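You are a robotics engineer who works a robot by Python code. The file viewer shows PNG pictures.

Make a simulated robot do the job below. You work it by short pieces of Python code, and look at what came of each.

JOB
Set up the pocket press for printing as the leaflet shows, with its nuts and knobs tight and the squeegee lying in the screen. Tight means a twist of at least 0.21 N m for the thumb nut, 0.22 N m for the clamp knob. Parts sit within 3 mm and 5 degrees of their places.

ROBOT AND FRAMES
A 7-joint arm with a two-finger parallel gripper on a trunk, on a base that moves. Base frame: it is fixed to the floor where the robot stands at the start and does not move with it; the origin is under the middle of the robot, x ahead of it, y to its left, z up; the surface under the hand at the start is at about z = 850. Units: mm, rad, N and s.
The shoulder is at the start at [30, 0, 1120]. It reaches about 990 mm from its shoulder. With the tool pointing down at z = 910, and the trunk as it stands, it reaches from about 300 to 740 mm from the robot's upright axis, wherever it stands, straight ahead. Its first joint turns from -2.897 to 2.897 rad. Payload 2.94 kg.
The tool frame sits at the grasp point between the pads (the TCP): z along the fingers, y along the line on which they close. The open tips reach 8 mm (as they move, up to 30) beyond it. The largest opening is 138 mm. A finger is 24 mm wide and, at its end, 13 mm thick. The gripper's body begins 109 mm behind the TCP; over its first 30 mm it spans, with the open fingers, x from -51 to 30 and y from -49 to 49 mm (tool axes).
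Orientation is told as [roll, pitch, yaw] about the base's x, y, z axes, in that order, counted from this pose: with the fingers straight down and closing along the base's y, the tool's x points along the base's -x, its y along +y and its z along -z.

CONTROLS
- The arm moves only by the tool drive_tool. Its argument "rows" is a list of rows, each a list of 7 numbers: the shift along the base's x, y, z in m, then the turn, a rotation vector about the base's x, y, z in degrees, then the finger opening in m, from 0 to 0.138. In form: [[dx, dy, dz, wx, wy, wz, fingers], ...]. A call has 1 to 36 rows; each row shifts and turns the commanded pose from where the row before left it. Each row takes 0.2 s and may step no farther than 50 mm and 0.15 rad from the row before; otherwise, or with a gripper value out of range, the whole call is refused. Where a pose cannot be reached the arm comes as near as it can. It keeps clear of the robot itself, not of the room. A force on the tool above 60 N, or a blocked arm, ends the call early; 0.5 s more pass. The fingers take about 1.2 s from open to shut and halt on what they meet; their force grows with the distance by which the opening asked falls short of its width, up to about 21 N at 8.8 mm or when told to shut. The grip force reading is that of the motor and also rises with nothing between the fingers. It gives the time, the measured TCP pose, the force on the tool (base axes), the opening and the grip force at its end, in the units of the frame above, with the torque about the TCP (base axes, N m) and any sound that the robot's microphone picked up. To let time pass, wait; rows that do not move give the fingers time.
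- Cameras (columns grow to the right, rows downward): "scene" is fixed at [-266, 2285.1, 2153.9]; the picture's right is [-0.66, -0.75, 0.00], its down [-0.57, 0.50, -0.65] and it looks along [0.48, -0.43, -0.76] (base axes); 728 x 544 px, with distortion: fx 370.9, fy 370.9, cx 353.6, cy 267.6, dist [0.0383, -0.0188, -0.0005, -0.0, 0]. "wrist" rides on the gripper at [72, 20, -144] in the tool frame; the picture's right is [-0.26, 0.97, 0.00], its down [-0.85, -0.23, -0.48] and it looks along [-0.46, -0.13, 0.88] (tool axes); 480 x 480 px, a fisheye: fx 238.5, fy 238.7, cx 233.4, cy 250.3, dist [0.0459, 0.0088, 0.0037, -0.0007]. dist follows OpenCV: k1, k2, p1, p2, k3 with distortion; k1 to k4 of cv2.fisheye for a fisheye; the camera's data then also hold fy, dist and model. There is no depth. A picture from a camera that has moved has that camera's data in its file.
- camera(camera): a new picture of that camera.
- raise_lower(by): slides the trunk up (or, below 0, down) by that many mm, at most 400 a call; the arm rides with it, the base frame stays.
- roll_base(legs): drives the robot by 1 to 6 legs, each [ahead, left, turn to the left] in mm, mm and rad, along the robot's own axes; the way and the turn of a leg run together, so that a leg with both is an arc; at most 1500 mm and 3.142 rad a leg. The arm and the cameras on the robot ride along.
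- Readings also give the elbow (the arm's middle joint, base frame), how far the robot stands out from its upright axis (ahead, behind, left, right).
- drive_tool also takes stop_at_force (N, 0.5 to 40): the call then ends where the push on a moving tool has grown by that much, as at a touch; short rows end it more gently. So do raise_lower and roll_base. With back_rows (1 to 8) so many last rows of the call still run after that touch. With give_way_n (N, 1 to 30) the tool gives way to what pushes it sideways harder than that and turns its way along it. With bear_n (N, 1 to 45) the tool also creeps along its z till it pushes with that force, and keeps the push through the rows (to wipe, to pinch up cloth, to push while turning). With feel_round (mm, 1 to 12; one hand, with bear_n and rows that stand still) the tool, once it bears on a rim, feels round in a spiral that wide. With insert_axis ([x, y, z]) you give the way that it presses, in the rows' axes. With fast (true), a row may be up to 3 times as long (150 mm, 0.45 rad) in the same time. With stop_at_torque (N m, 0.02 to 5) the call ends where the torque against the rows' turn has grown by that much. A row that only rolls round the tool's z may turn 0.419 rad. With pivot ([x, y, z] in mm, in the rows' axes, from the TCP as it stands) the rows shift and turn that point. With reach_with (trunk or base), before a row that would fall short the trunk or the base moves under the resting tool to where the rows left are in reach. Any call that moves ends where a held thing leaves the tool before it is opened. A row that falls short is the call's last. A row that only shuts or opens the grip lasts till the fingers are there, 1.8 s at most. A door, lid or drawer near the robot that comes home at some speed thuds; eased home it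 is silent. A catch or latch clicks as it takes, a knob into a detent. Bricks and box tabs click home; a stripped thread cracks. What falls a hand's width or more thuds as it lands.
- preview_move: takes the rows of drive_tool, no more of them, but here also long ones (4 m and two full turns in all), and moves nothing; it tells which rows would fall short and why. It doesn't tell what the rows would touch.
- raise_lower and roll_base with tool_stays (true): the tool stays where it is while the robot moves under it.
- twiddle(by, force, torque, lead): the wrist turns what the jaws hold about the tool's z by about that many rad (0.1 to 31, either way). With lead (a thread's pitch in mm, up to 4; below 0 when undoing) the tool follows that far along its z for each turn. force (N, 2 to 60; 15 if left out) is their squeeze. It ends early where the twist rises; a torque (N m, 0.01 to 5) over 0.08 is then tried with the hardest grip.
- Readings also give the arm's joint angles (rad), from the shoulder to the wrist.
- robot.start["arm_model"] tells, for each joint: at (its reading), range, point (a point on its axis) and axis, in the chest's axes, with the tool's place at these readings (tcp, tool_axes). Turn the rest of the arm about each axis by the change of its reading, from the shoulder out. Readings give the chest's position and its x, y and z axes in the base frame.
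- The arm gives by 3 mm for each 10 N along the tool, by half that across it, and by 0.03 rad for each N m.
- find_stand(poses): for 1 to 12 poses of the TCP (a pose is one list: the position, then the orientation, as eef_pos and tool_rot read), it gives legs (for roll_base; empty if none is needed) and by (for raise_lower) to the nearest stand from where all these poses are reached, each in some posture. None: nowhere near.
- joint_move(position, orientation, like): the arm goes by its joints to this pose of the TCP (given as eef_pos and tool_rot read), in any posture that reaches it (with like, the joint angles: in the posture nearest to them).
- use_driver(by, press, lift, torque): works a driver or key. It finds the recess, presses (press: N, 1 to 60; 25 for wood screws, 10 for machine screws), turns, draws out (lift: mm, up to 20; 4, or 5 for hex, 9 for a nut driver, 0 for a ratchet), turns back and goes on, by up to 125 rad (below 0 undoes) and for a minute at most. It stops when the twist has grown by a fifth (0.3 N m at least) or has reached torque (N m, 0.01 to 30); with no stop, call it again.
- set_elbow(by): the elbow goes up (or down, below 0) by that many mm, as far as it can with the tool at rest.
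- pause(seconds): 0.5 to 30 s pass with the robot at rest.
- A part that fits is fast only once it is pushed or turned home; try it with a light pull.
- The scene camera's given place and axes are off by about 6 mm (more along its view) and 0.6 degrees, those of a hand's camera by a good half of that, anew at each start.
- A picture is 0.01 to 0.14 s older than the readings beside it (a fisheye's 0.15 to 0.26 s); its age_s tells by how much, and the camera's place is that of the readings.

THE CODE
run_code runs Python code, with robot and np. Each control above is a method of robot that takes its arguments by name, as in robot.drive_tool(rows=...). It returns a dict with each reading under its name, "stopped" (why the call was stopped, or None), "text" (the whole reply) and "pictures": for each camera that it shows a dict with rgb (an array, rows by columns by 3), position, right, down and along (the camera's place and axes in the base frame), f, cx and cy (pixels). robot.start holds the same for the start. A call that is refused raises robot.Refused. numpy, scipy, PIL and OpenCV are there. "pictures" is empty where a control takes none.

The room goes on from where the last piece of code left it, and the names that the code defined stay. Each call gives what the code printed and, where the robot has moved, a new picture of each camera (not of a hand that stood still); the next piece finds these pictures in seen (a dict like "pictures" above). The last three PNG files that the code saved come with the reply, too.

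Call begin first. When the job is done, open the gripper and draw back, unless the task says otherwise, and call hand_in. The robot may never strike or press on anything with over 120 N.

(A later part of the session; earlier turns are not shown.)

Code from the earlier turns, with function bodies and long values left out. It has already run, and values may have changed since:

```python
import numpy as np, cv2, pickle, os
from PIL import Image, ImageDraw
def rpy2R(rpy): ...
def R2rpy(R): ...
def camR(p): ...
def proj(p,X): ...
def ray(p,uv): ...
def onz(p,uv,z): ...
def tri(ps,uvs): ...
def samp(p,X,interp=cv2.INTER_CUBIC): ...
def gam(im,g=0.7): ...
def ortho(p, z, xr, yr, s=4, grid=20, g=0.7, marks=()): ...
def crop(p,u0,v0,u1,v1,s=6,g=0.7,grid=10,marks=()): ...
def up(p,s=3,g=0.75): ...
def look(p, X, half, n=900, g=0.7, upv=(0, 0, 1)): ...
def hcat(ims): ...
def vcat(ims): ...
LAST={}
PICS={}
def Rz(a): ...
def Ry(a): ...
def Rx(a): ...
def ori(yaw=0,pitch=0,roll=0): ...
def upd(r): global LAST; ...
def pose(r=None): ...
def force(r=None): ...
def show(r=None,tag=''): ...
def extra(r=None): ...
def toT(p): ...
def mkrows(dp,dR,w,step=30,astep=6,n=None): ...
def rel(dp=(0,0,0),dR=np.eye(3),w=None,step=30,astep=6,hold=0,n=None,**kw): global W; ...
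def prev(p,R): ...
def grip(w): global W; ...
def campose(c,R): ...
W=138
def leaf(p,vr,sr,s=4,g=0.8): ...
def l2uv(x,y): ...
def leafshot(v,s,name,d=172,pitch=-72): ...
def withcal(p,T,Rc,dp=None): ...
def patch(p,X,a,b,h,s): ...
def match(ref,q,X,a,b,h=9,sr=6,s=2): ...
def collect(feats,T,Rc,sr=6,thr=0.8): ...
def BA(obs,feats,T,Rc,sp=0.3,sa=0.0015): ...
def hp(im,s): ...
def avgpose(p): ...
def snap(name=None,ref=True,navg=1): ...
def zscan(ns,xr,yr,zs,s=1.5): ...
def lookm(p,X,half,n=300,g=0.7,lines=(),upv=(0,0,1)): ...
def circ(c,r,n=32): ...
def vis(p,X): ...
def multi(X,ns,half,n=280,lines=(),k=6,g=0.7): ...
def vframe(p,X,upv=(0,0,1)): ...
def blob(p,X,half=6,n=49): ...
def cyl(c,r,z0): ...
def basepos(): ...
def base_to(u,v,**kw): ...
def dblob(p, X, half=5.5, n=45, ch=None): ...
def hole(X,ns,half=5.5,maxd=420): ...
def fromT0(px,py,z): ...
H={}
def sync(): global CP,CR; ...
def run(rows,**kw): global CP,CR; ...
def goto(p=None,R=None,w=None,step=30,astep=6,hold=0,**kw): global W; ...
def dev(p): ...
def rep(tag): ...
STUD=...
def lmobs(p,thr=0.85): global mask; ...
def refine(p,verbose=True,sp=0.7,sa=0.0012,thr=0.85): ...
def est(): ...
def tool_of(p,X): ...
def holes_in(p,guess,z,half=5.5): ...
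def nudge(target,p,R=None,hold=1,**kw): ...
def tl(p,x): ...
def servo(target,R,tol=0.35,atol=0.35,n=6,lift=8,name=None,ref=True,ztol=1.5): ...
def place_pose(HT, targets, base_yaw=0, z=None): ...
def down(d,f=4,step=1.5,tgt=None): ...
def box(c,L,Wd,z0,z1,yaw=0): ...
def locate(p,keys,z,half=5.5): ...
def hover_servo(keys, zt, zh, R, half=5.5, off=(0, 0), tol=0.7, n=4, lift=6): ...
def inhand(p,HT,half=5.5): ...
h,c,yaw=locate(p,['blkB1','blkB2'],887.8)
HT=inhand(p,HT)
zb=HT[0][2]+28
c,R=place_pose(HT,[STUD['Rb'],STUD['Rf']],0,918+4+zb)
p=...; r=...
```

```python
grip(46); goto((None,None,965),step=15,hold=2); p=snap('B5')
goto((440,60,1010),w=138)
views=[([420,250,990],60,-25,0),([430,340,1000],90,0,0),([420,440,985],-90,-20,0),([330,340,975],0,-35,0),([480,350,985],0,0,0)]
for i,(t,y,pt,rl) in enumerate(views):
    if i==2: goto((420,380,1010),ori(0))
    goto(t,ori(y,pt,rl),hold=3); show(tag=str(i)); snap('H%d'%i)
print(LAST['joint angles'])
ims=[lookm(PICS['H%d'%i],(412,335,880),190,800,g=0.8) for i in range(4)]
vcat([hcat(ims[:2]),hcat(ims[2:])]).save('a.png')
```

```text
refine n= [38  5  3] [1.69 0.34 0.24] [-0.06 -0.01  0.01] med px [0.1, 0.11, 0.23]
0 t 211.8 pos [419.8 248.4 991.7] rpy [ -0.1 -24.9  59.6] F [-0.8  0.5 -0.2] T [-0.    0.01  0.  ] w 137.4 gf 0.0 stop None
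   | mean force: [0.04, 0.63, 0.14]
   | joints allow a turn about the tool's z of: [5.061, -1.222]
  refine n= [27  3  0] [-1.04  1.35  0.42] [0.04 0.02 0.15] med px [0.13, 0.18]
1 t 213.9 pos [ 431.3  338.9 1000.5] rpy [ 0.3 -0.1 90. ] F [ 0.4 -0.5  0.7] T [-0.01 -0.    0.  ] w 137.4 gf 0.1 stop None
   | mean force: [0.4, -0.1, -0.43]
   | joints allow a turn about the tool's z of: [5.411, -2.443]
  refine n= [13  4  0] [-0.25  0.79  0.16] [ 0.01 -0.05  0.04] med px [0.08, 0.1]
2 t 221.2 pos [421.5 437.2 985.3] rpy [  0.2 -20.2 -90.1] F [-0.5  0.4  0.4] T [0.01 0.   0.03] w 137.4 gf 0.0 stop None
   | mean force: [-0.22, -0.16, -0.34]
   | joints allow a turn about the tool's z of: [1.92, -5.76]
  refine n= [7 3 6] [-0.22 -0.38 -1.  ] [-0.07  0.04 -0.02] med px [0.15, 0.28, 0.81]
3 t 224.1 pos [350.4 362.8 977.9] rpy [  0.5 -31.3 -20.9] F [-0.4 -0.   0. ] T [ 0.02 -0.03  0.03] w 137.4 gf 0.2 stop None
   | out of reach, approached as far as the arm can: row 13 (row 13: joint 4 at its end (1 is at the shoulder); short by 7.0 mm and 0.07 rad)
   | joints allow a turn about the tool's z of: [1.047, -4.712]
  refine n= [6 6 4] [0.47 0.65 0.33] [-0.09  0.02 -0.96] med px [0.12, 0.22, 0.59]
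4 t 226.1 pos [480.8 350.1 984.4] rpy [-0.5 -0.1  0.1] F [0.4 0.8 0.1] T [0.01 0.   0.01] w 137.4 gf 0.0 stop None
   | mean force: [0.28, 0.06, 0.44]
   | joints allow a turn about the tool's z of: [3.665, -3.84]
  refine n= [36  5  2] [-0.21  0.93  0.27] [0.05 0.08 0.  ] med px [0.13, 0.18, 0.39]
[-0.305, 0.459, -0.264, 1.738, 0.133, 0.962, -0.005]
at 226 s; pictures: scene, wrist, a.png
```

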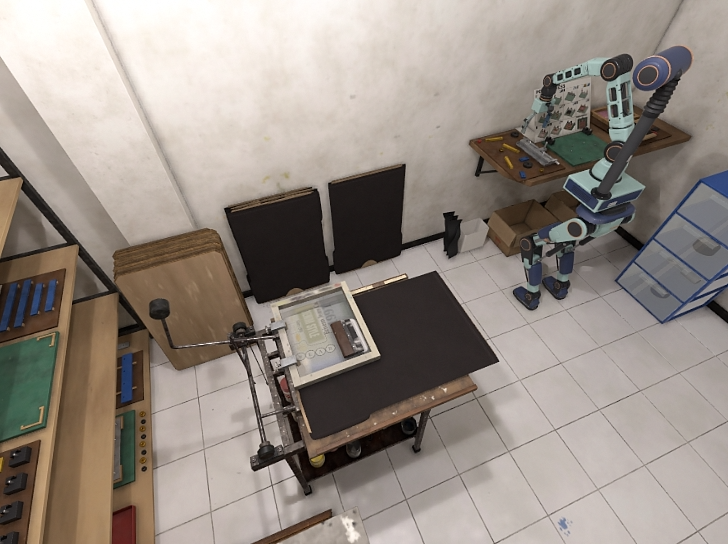

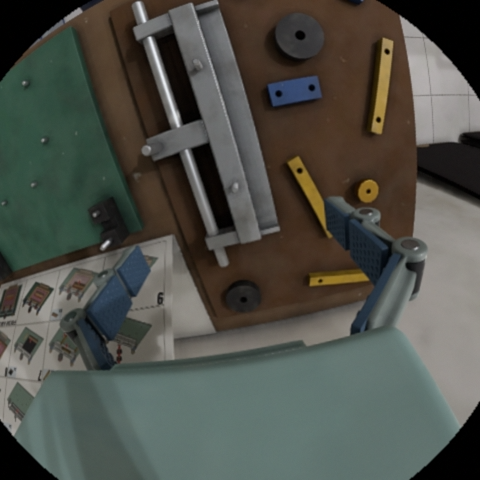

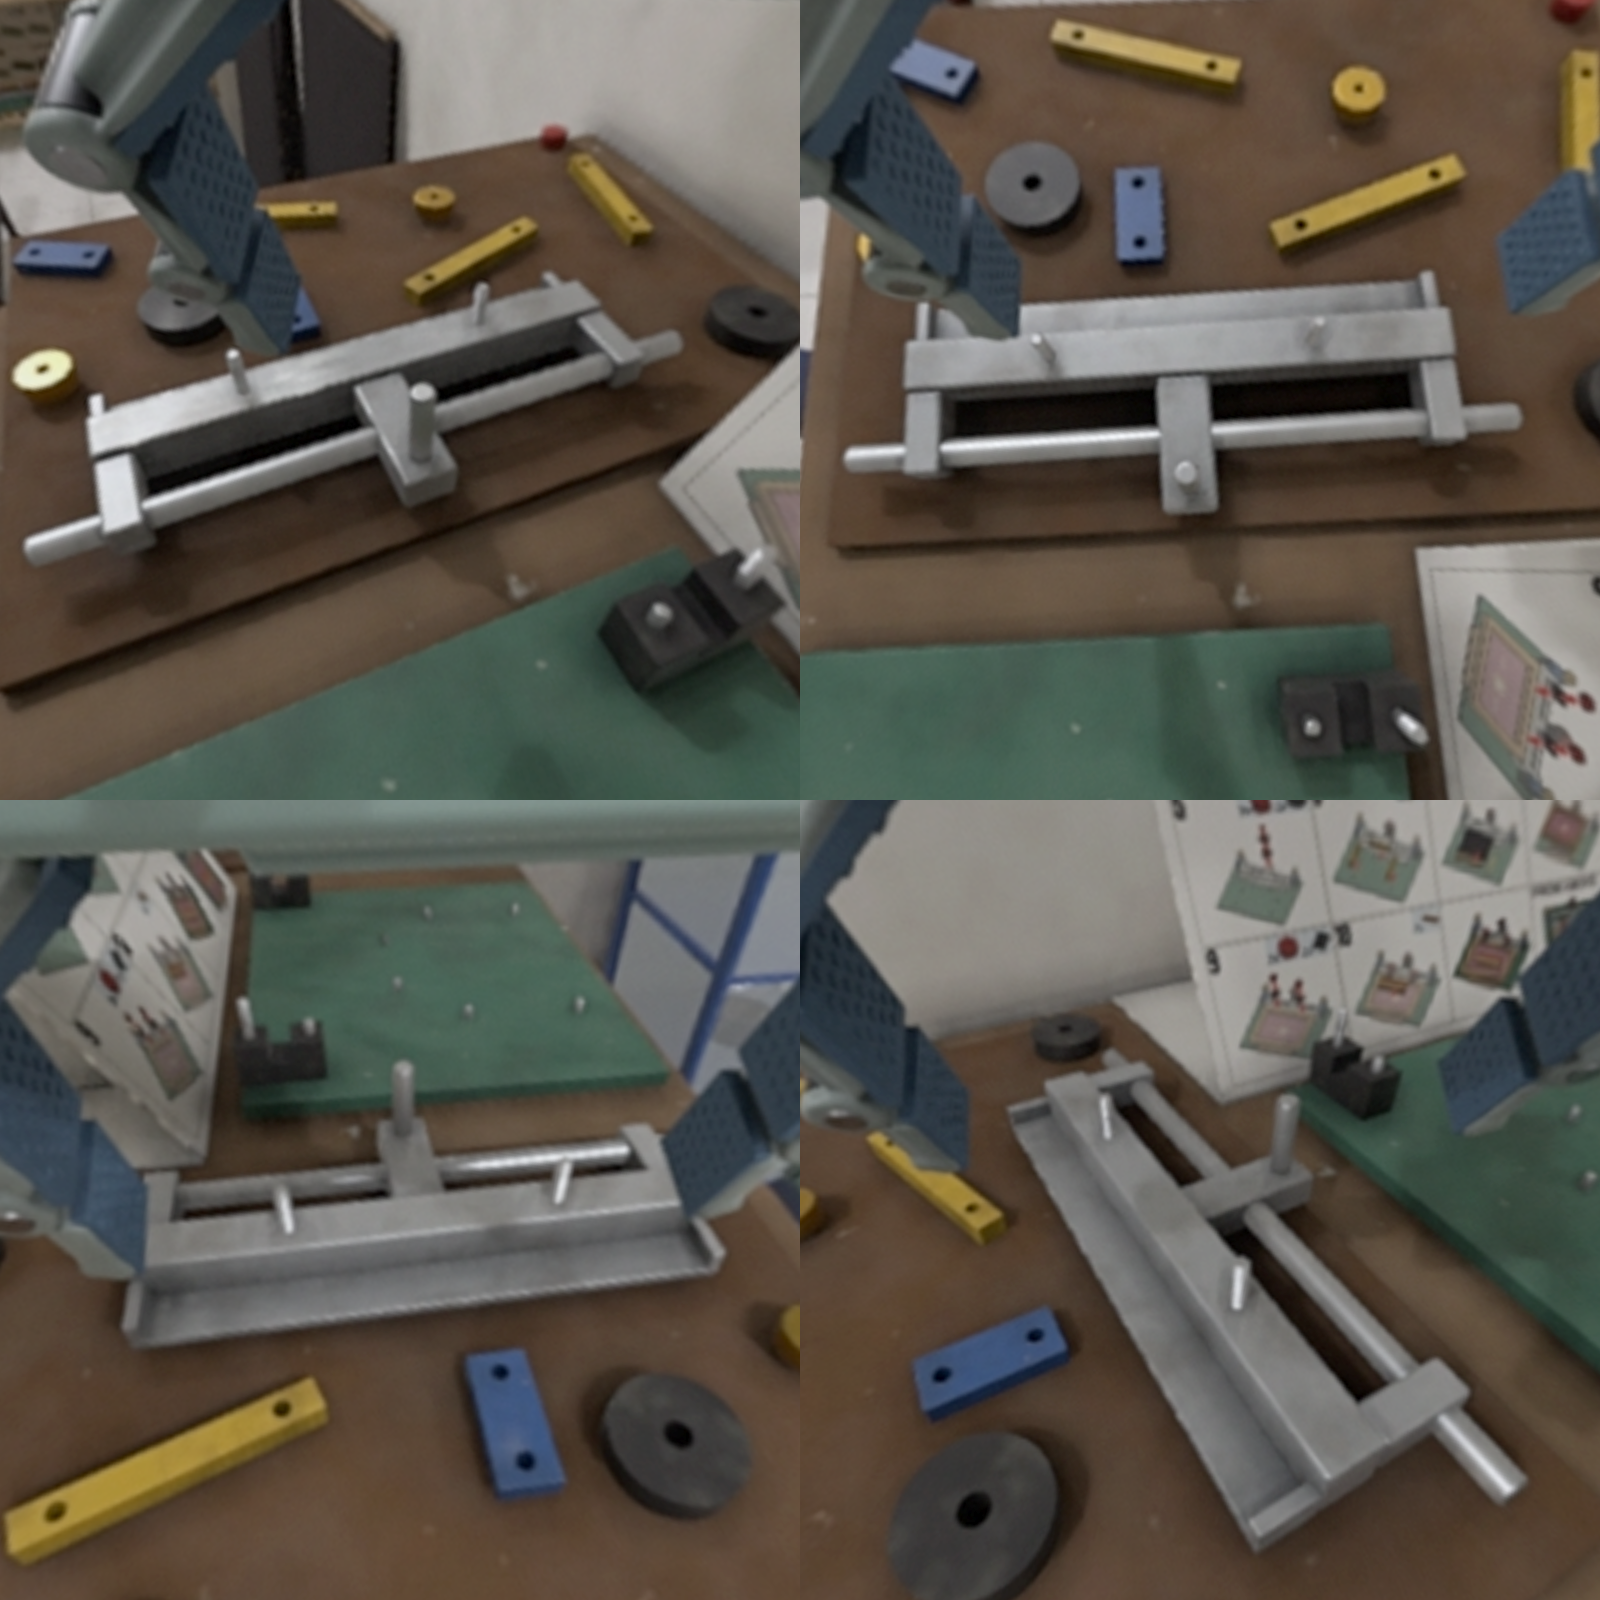

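```python
HN=['H4','T2','H1','T7','T1']
hcat([ortho(PICS[n],888,(245,585),(255,405),s=3.5,grid=20,g=0.9) for n in ('H4','H1','T7')]).save('a.png')
zs=np.arange(880,896,1.); print(zs); print(zscan(['H0','H1','H2','H4','T2','T1','T7'],(360,460),(335,360),zs))
```

```text
[880. 881. 882. 883. 884. 885. 886. 887. 888. 889. 890. 891. 892. 893. 894. 895.]
[0.18 0.23 0.28 0.3  0.33 0.37 0.41 0.46 0.53 0.59 0.66 0.73 0.77 0.76 0.67 0.54]
at 226 s; pictures: a.png
```

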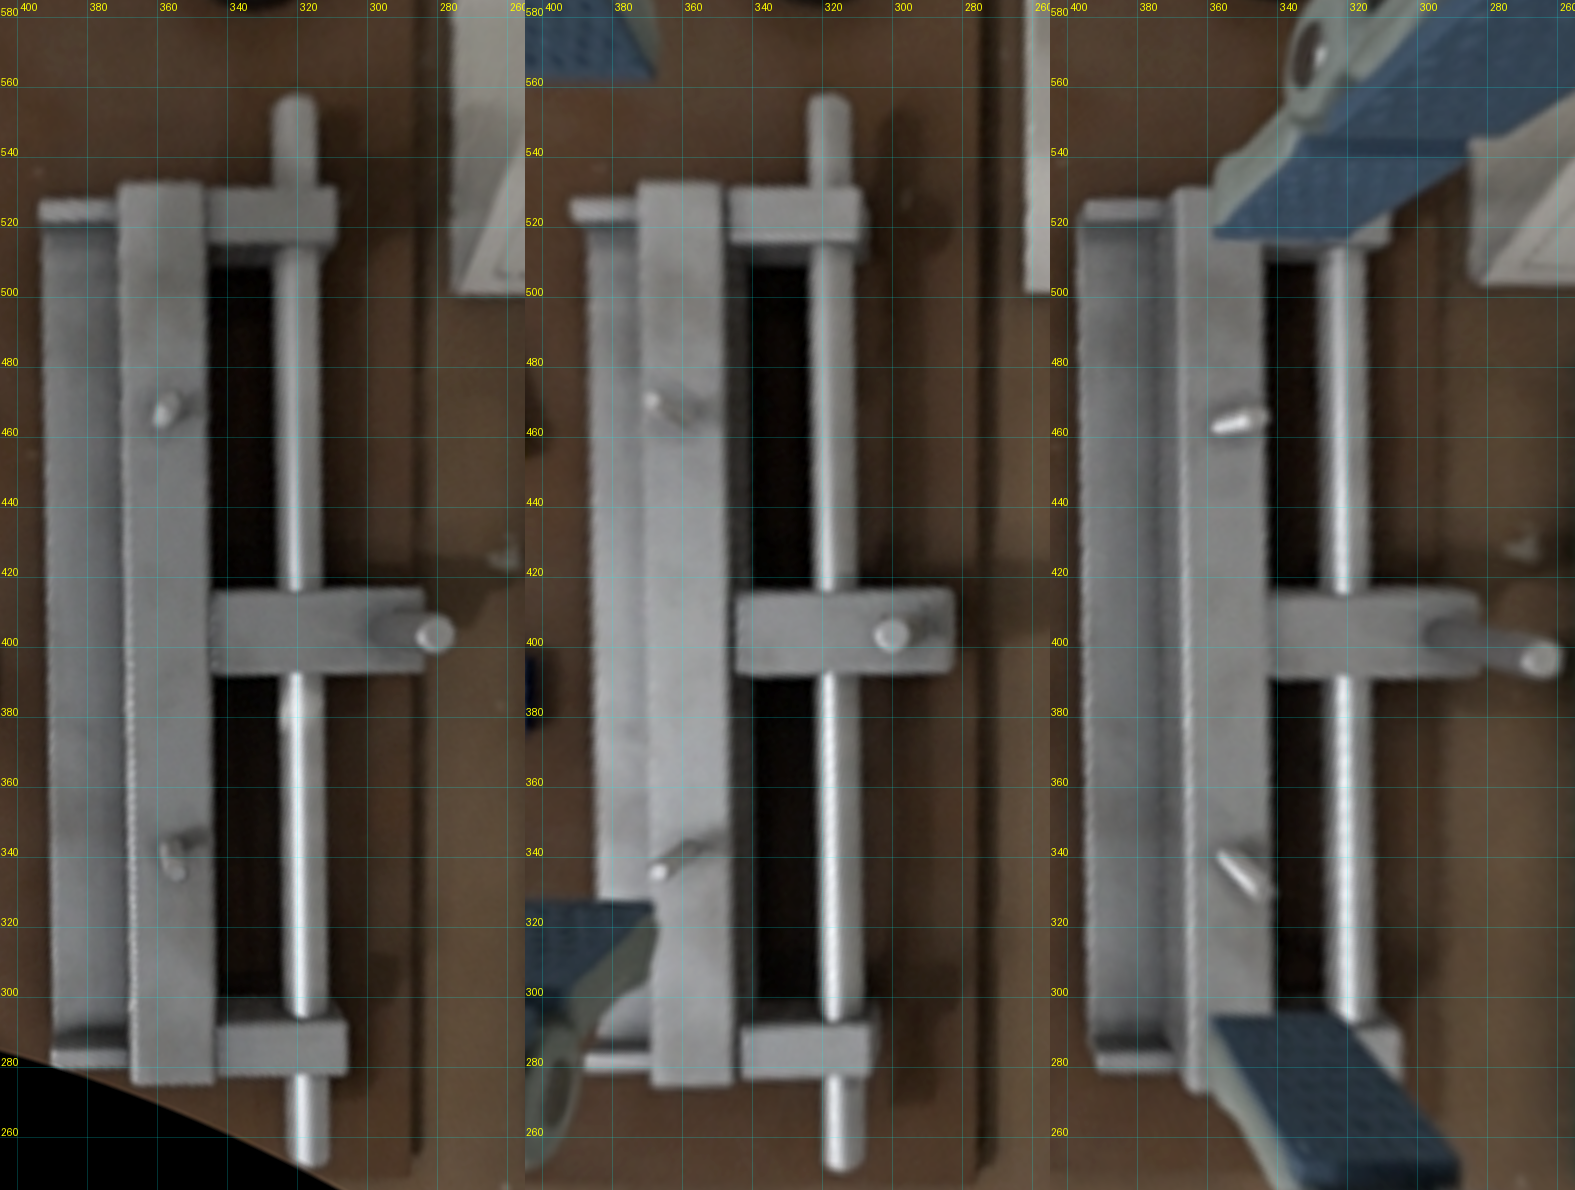

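```python
def op(n,k,px,py): return proj(PICS[n],[585-py/3.5,405-(px-525*k)/3.5,888])
def t3(a,b,c):
    L=[(n,k,q) for k,(n,q) in enumerate(zip(('H4','H1','T7'),(a,b,c))) if q]
    return tri([PICS[n] for n,k,q in L],[op(n,k,*q) for n,k,q in L])
print('post top',t3((436,633),(891,635),(1541,659)))
print('stud near',t3((176,871),(659,872),(1264,889)))
print('stud far',t3((171,401),(651,401),(1259,416)))
print('tail c1',t3((424,588),(953,589),(1478,592)))
print('tail c2',t3((425,672),(953,673),(1479,678)))
print('arm far',t3((337,186),(861,187),None),t3((337,241),(862,241),(1388,244)))
print('arm near',t3((347,1074),(871,1076),(1401,1080)))
print('ledge end far',t3((40,200),(571,199),(1085,201)),'near',t3((51,1067),(585,1069),(1096,1072)))
print('axle',t3((298,480),(832,480),(1343,480)),t3((303,900),(838,900),(1349,900)))
print('beam',t3((118,183),(637,182),(1180,187)),t3((132,1084),(652,1085),(1194,1092)),t3((215,1084),(733,1085),None),t3((201,182),(720,181),None))
```

```text
post top (array([404.55, 295.88, 928.96]), [0.86, 0.29, 0.64])
stud near (array([344.11, 356.45, 916.32]), [0.92, 0.42, 0.55])
stud far (array([463.22, 357.99, 917.39]), [0.36, 0.29, 0.31])
tail c1 (array([416.53, 283.1 , 887.94]), [0.83, 0.43, 0.75])
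tail c2 (array([392.4 , 283.1 , 888.46]), [0.87, 0.53, 1.02])
arm far (array([531.38, 308.91, 888.69]), [0.12, 0.12]) (array([515.6 , 308.75, 888.66]), [0.29, 0.29, 0.49])
arm near (array([278.46, 306.07, 889.86]), [0.65, 0.19, 0.66])
ledge end far (array([529.72, 393.91, 883.68]), [0.19, 0.39, 0.57]) near (array([276.48, 390.65, 882.65]), [0.7, 0.46, 1.08])
axle (array([448.47, 318.44, 882.5 ]), [0.28, 0.26, 0.43]) (array([325.77, 316.79, 882.35]), [0.35, 0.37, 0.47])
beam (array([529.26, 370.59, 895.02]), [0.78, 0.53, 0.51]) (array([278.32, 366.69, 894.61]), [0.97, 0.46, 0.77]) (array([277.64, 344.17, 892.65]), [0.22, 0.22]) (array([531.15, 348.02, 892.06]), [0.17, 0.17])
at 226 s; pictures: none, as the robot has not moved
```

```python
def hinge_lines(M,o):
    # local: a along the bar, b toward the ledge (0 = beam centre), z from the beam top
    L=[]
    def rect(a0,a1,b0,b1,z): L.append([(a0,b0,z),(a1,b0,z),(a1,b1,z),(a0,b1,z),(a0,b0,z)])
    rect(-127,127,-12,12,0); rect(-12,12,-74,-12,-4); rect(111,127,-49.5,-12,-4); rect(-127,-111,-49.5,-12,-4); rect(-127,127,12,34.5,-20)
    rect(-152,152,-45.8,-33.8,-10.5)
    L.append(circ((0,-61.5,36),5)); L+= [circ((s*60,0,24),2.7) for s in(-1,1)]
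    return [np.asarray(l,float)@M.T+o for l in L]
def overlay(p,z,xr,yr,s,lines,g=0.85,grid=20):
    im=ortho(p,z,xr,yr,s=s,grid=grid,g=g); d=ImageDraw.Draw(im,'RGBA')
    for L in lines:
        L=np.asarray(L,float); Q=p['position']+(L-p['position'])*((z-p['position'][2])/(L[:,2]-p['position'][2]))[:,None]
        d.line([((yr[1]-q[1])*s,(xr[1]-q[0])*s) for q in Q],fill=(255,0,255,200))
    return im
goto((404.4,326.2,965),ori(0.85),w=102,hold=1); goto((None,None,945),step=10,hold=2); p=snap('H5'); show(); print(p['tcp'])
HM=Rz(0.85); HO=np.array([404.,357.3,892.7])
hcat([overlay(PICS[n],892.7,(245,565),(270,405),4,hinge_lines(HM,HO)) for n in ('H5','H4','H1')]).save('a.png')
```

```text
refine n= [21  6  4] [-0.35  1.31 -0.13] [-0.05  0.09  0.07] med px [0.1, 0.13, 0.38]
 t 228.3 pos [406.5 326.8 946.4] rpy [-0.2 -0.2  0.5] F [ 0.7 -1.2  0.4] T [-0.    0.01  0.02] w 101.7 gf 0.1 stop None
   | mean force: [0.27, -0.08, -0.14]
   | joints allow a turn about the tool's z of: [3.84, -4.014]
[405.67 327.51 946.2 ]
at 228 s; pictures: scene, wrist, a.png
```

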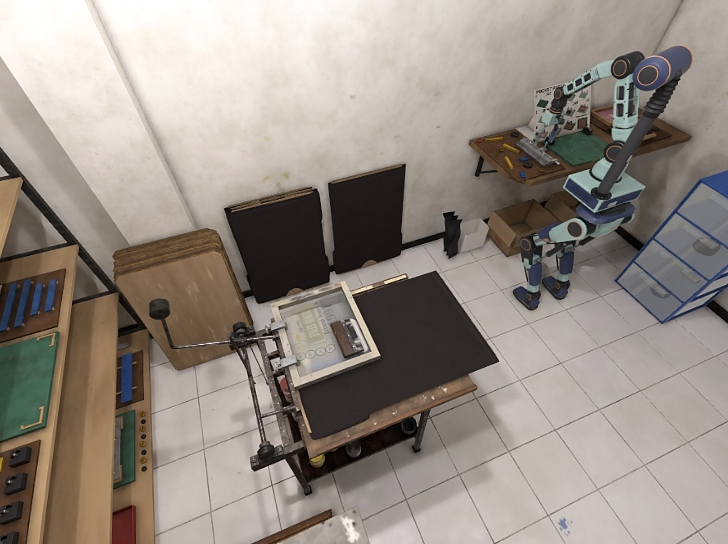

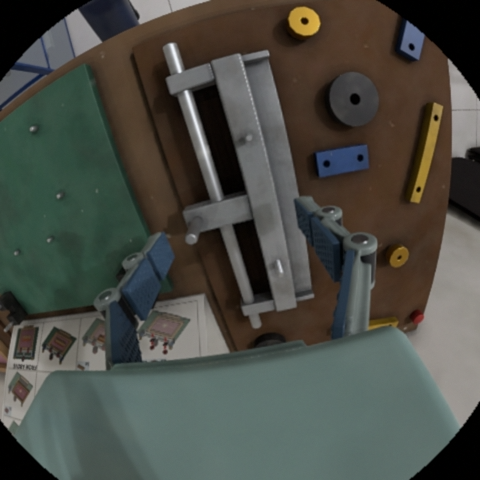

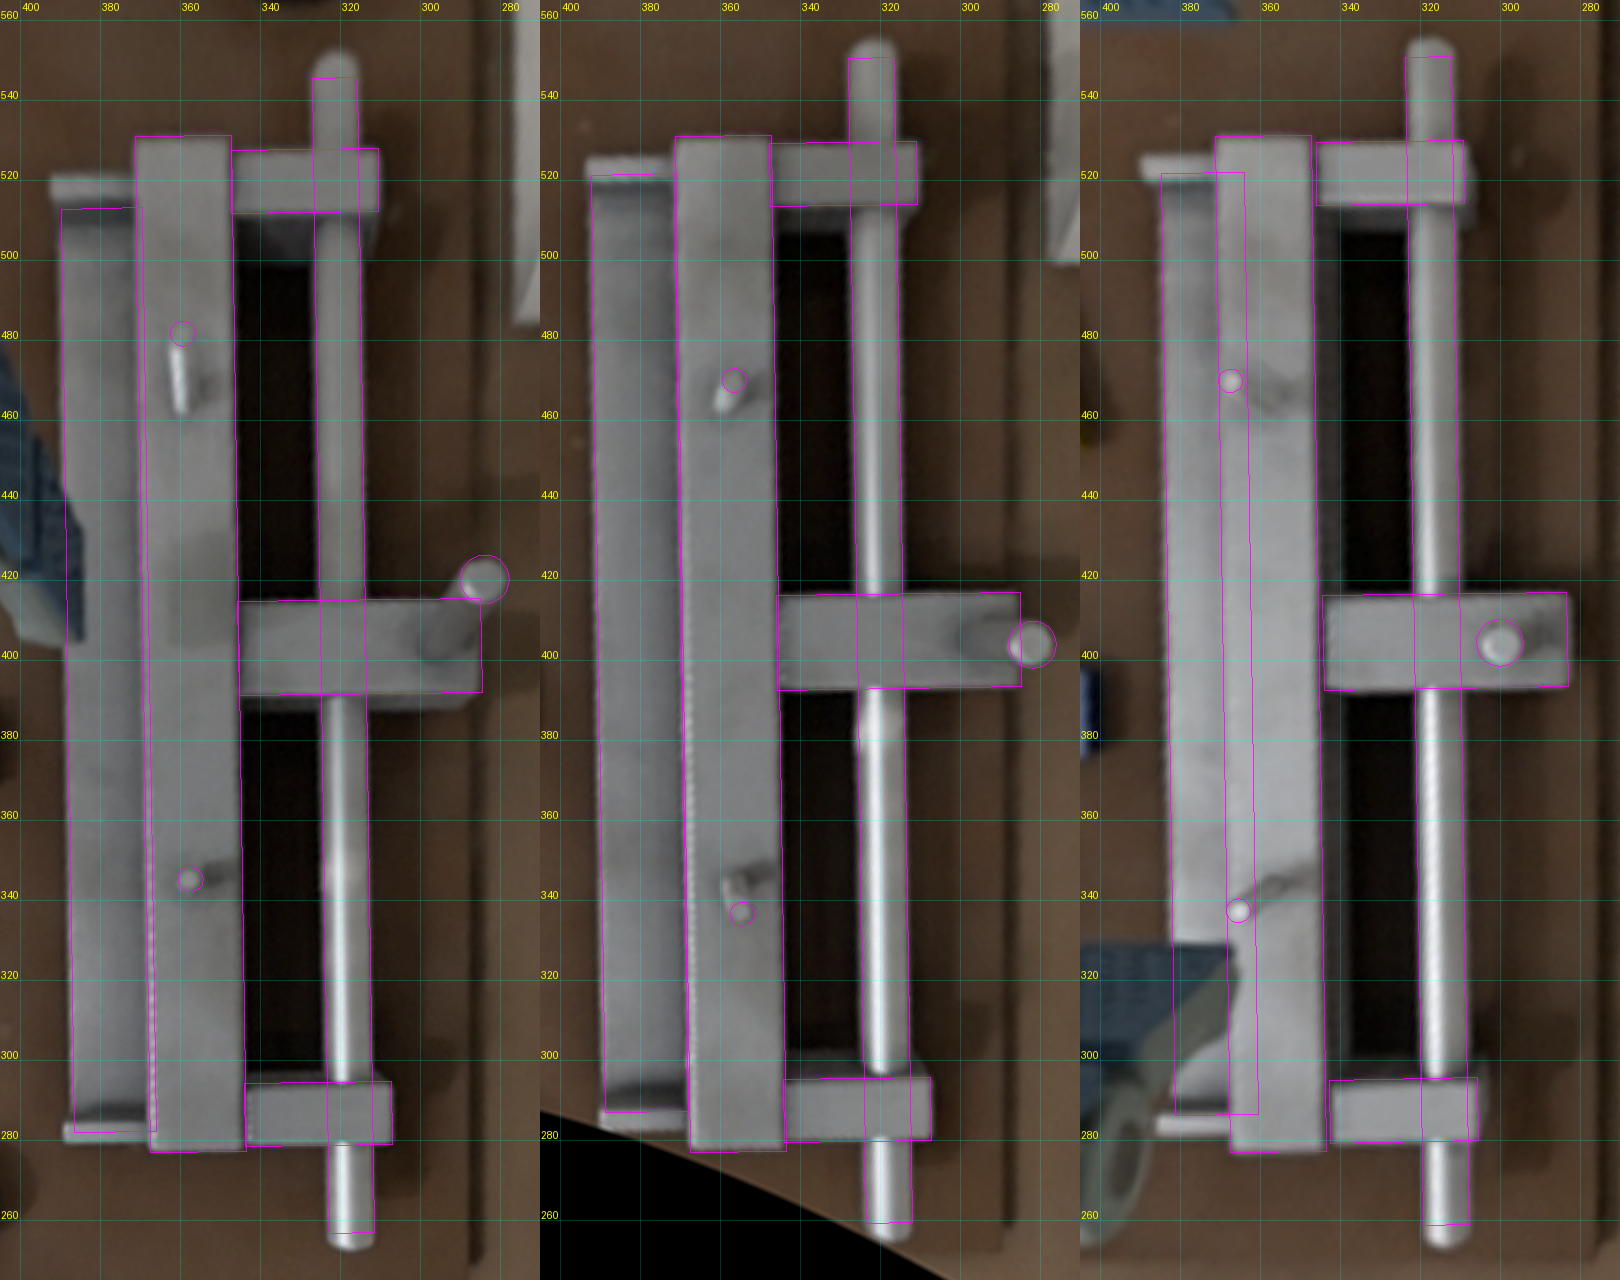

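```python
HO=np.array([403.8,357.3,892.7])
p=servo((404.2,326.3,940),ori(0.85),tol=0.7,n=3)
r=rel((0,0,901-p['tcp'][2]),step=5,stop_at_force=5); show(); p=snap('H6'); print(p['tcp'])
if not r['stopped']:
    grip(74); show(); p=snap('H7'); print(p['tcp'])
    HMt=p['R'].T@HM; HOt=tool_of(p,HO)
    rel((0,0,12),step=2,hold=3); show(); q=snap('H8'); print(q['tcp'])
    hcat([overlay(PICS[n],tl(PICS[n],HOt)[2],(245,565),(270,405),4,hinge_lines(PICS[n]['R']@HMt,tl(PICS[n],HOt))) for n in ('H7','H8')]).save('a.png')
```

```text
refine n= [21  6  4] [-0.36  1.31 -0.16] [-0.06  0.09  0.07] med px [0.11, 0.09, 0.39]
  servo 0 err [-1.47 -1.2  -6.17] ang [0.38 0.08 0.36]
  servo 1 err [-0.15 -0.39 -0.7 ] ang [ 0.17 -0.3  -0.17]
 t 231.6 pos [403.5 325.7 899. ] rpy [-0.1  0.3  1. ] F [-0.1 -0.4 -0.3] T [ 0.03 -0.03 -0.01] w 101.7 gf 0.2 stop None
   | joints allow a turn about the tool's z of: [3.84, -4.014]
  refine n= [8 4 2] [-0.    1.2   1.07] [-0.03  0.01  0.06] med px [0.14, 0.14, 0.44]
[403.37 326.54 901.12]
 t 232.4 pos [403.4 326.1 899.3] rpy [-0.1  0.3  1. ] F [-0.1  2.1  0.7] T [ 0.02  0.04 -0.03] w 86.1 gf 21.2 stop None
   | mean force: [-0.18, 0.6, 0.43]
   | joints allow a turn about the tool's z of: [3.84, -4.014]
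  refine n= [8 5 2] [-0.1   0.85 -0.08] [-0.04 -0.01  0.03] med px [0.15, 0.07, 0.57]
[403.2  326.58 900.23]
 t 234.3 pos [405.3 325.4 910.9] rpy [-0.3  0.   1. ] F [-0.5 -0.1 -9.5] T [-0.18  0.01  0.02] w 86.1 gf 21.3 stop None
   | mean force: [-0.02, 0.07, -9.49]
   | joints allow a turn about the tool's z of: [3.84, -4.014]
  refine n= [11  6  2] [ 0.08  1.37 -0.78] [0.04 0.08 0.06] med px [0.13, 0.11, 0.41]
[405.15 326.16 910.74]
at 234 s; pictures: scene, wrist, a.png
```

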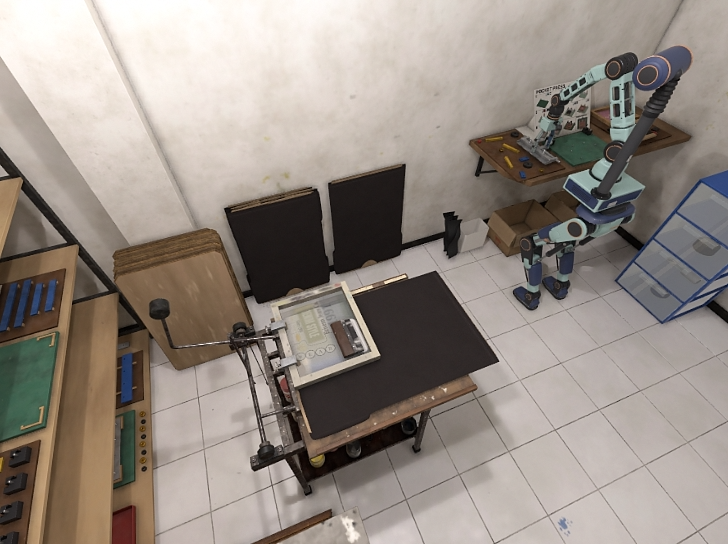

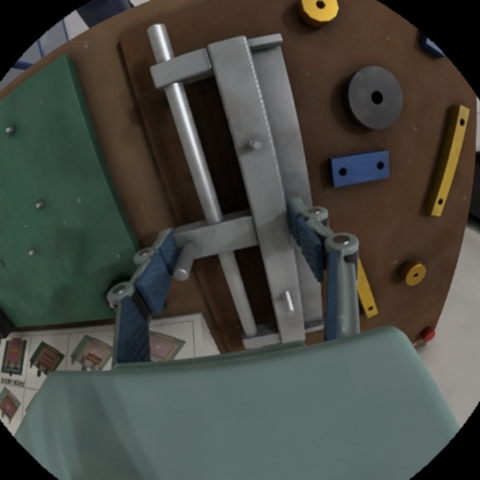

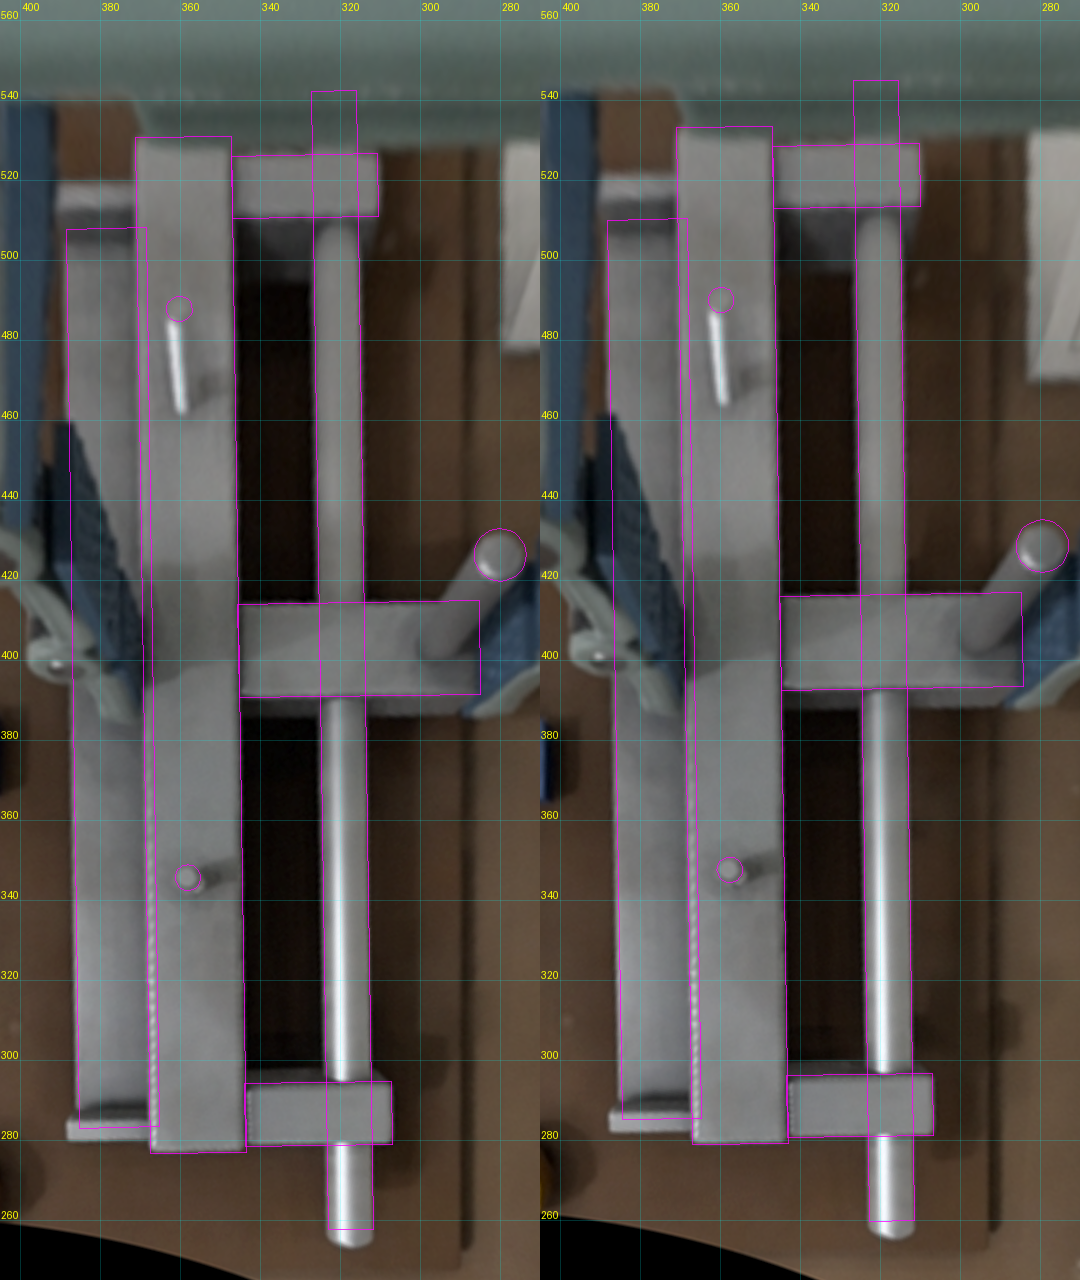

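```python
goto((None,None,990),step=12); goto((360,200,992),step=20); goto((345,58,992),ori(90),step=12,astep=4,hold=1); show()
M=Rz(89.68); AX=(STUD['Lb']+STUD['Lf']+STUD['Rb']+STUD['Rf'])/4; AX[2]=888.3
HOw=AX+M@np.array([0,39.8,10.5]); R=M@HMt.T; c=HOw-R@HOt; print(c,np.degrees(R2rpy(R)))
goto((c[0],c[1],975),R,step=15); goto((None,None,950),step=8,hold=2); show(); p=snap('H9'); print(p['tcp'],LAST['joint angles'])
L=hinge_lines(p['R']@HMt,tl(p,HOt))
overlay(p,tl(p,HOt)[2],(370,520),(-110,230),4,L).save('a.png')
```

```text
t 243.1 pos [346.2  58.1 991.8] rpy [-0.2  0.1 89.7] F [-0.1 -0.3 -8.7] T [-0.07 -0.24 -0.04] w 86.1 gf 20.7 stop None
   | joints allow a turn about the tool's z of: [6.109, -0.873]
[455.8   56.93 906.33] [-0.07  0.28 89.86]
 t 247.2 pos [458.   58.  951.3] rpy [-0.3  0.3 89.7] F [ 0.4 -0.3 -9.9] T [-0.01 -0.21  0.  ] w 86.1 gf 21.0 stop None
   | mean force: [-0.03, 0.25, -9.66]
   | joints allow a turn about the tool's z of: [5.76, -1.745]
  refine n= [37  2  5] [-0.09 -0.48 -0.5 ] [ 0.   -0.07  0.08] med px [0.15, 0.78, 0.31]
[458.04  57.46 951.22] [0.365, 0.574, -0.157, 1.644, 0.105, 0.922, -2.122]
at 247 s; pictures: scene, wrist, a.png
```

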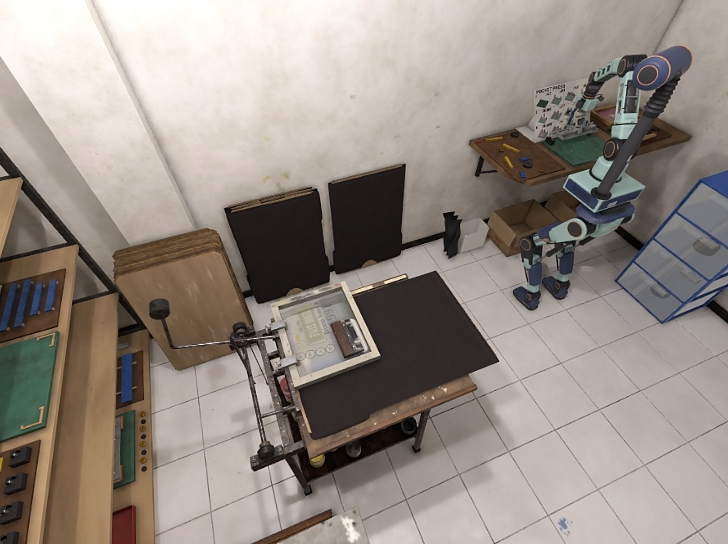

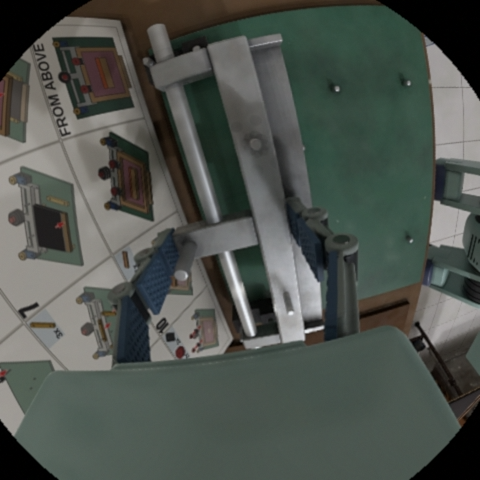

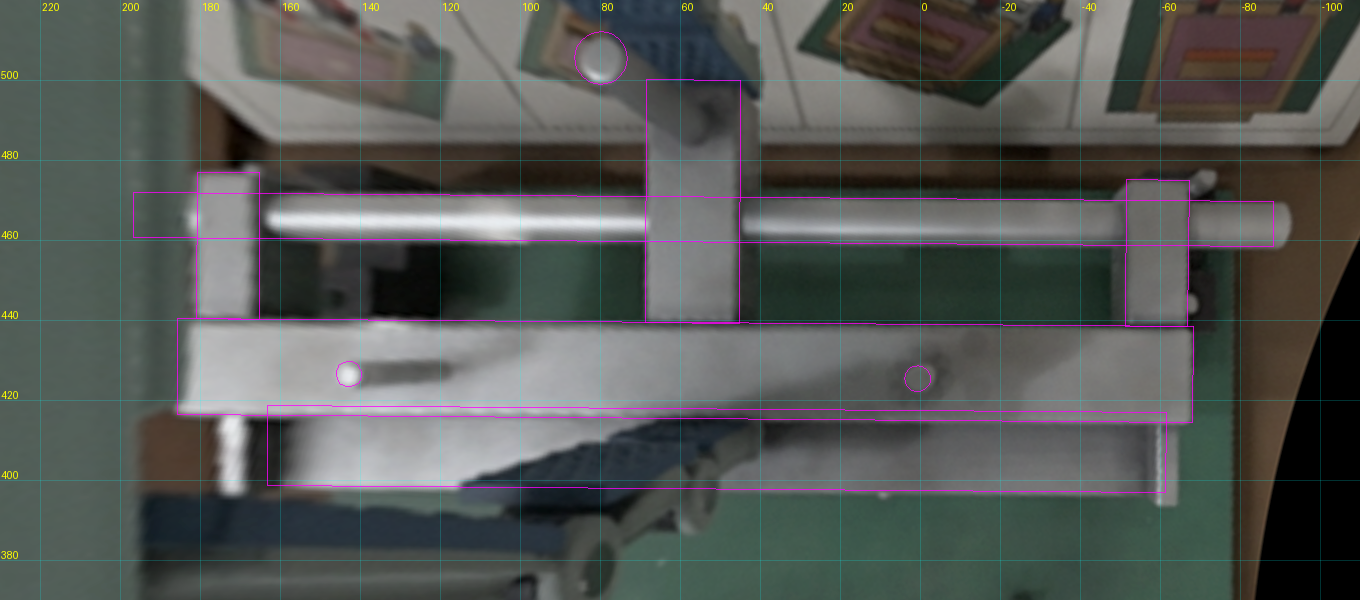

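```python
nudge((c[0],c[1],934),p,R,step=4,hold=2)
p=servo((c[0],c[1],931),R,tol=0.55,atol=0.3,n=6,lift=6,name='H10'); show()
r,p=down(14,f=5,tgt=c)
if not r['stopped']: r,p=down(18,f=12,step=1.2,tgt=c)
show(); p=snap('H11'); print(c)
overlay(p,tl(p,HOt)[2],(370,520),(-110,230),4,hinge_lines(p['R']@HMt,tl(p,HOt))).save('a.png')
```

```text
refine n= [26  2  5] [ 0.36  0.11 -0.28] [ 0.   -0.02  0.09] med px [0.16, 0.68, 0.29]
  servo 0 err [ 0.2   0.24 -2.61] ang [-0.11  0.2   0.18]
  servo 1 err [ 0.59  0.03 -0.28] ang [-0.06  0.23  0.2 ]
  servo 2 err [-0.36 -0.42  0.18] ang [ 0.18 -0.13  0.19]
  servo 3 err [ 0.9   0.42 -0.  ] ang [ 0.19 -0.13  0.16]
  servo 4 err [-0.94  0.05 -1.08] ang [ 0.19 -0.14  0.19]
  servo 5 err [ 0.04 -1.23  0.47] ang [ 0.22 -0.1   0.19]
  servo 6 err [-0.44  0.79  0.77] ang [-0.03 -0.07 -0.35]
 t 256.5 pos [456.2  56.7 931. ] rpy [ 0.1  0.2 90.2] F [  1.   -0.7 -10. ] T [ 0.01 -0.21  0.06] w 86.1 gf 21.1 stop None
   | mean force: [-0.07, 0.01, -9.54]
   | joints allow a turn about the tool's z of: [5.76, -1.745]
down 14 -> tcp [456.49  56.44 918.45] lat err [-0.69  0.49] F [-0.59 -0.43 -9.7 ]  []
down 18 -> tcp [455.71  56.25 906.89] lat err [0.09 0.68] F [-1.2  -0.22 -7.1 ] STOP []
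 t 262.1 pos [456.3  56.9 908.5] rpy [ 0.1  0.1 90.2] F [-1.2 -0.2 -7.1] T [ 0.04 -0.12  0.  ] w 86.1 gf 21.1 stop stopped in row 14: the force on the tool changed by as much as was asked; the commanded pose now lies on the row's line, as far along as the tool got
   | joints allow a turn about the tool's z of: [5.76, -1.745]
   | stopped in row 14: the force on the tool changed by as much as was asked; the commanded pose now lies on the row's line, as far along as the tool got
  refine n= [17  0  4] [-0.28 -1.01 -0.8 ] [-0.11 -0.02 -0.02] med px [0.15, 0.22]
[455.8   56.93 906.33]
at 262 s; pictures: scene, wrist, a.png
```

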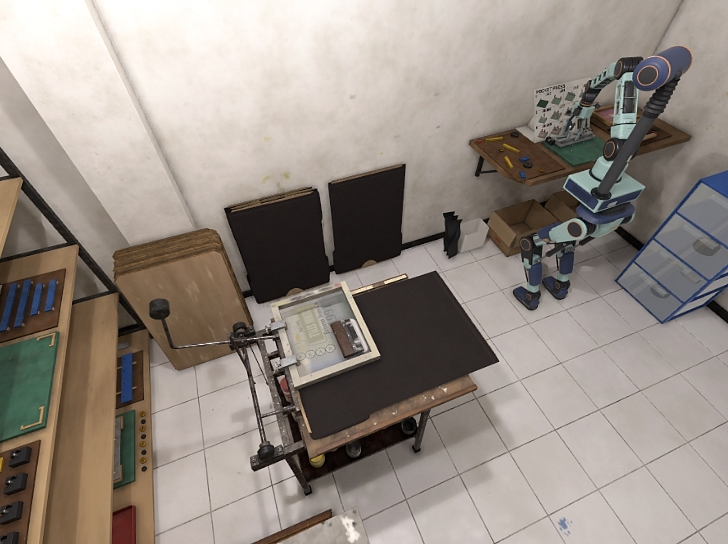

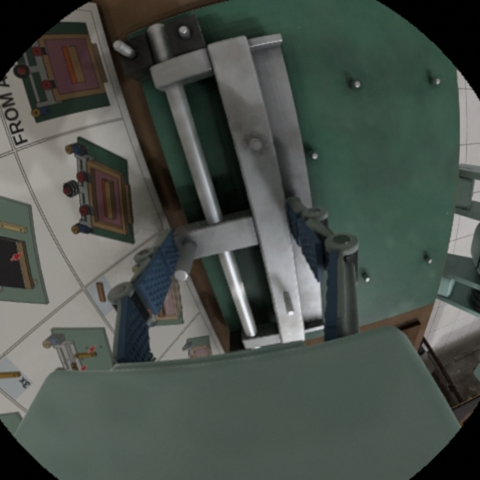

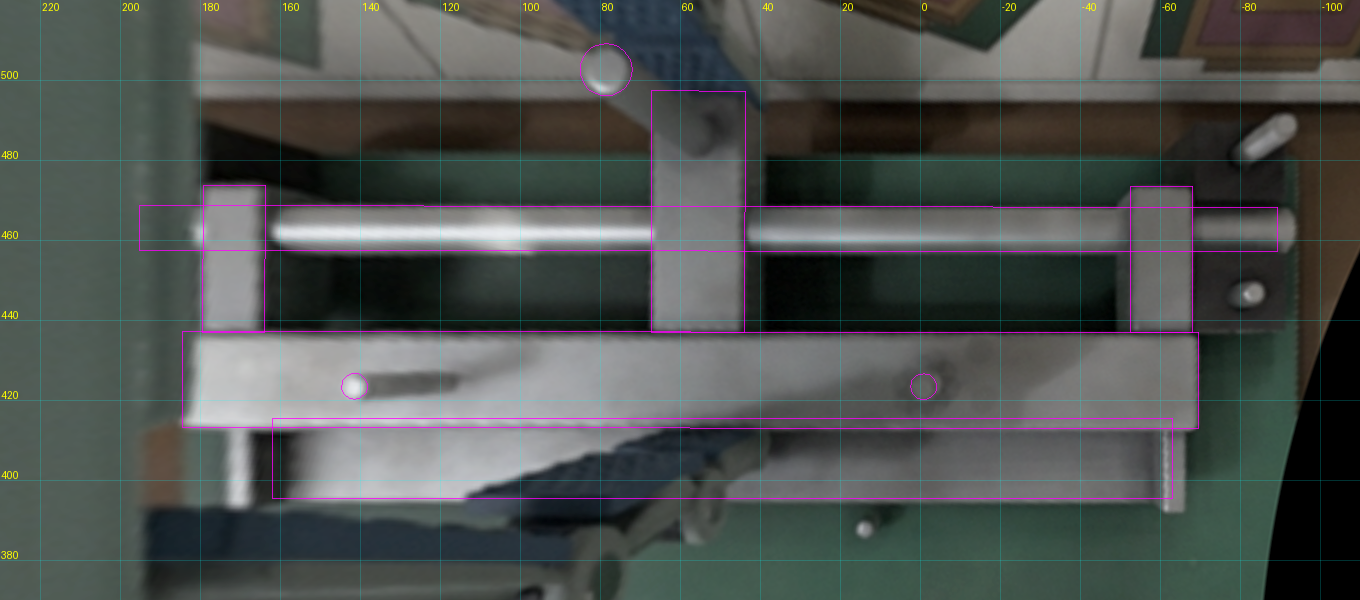

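```python
rel((0,0,-2),step=1,hold=3); show()
grip(100); show(); goto((None,None,975),step=10,hold=2); p=snap('H12')
goto((440,58,1000),ori(0),w=138,hold=3); p=snap('H13')
overlay(p,898.7,(370,520),(-120,240),4.5,hinge_lines(M,HOw)).save('a.png')
```

```text
t 263.2 pos [456.4  56.8 908.4] rpy [ 0.2  0.1 90.2] F [1.3 2.7 0.6] T [ 0.02 -0.03 -0.05] w 86.1 gf 20.7 stop None
   | mean force: [0.72, 2.17, -0.58]
   | joints allow a turn about the tool's z of: [5.76, -1.745]
 t 265.4 pos [457.3  55.4 905.2] rpy [ 0.1  0.1 90.2] F [-0.9  0.   0.2] T [ 0.02  0.02 -0.01] w 99.7 gf 0.1 stop None
   | mean force: [0.03, 0.03, -0.91]
   | joints allow a turn about the tool's z of: [5.76, -1.745]
  refine n= [41  2  5] [-0.59 -0.16  0.79] [ 0.06 -0.06  0.01] med px [0.13, 0.91, 0.37]
  refine n= [35  3  5] [0.27 0.84 0.  ] [ 0.   0.  -0.1] med px [0.11, 0.07, 0.25]
at 271 s; pictures: scene, wrist, a.png
```

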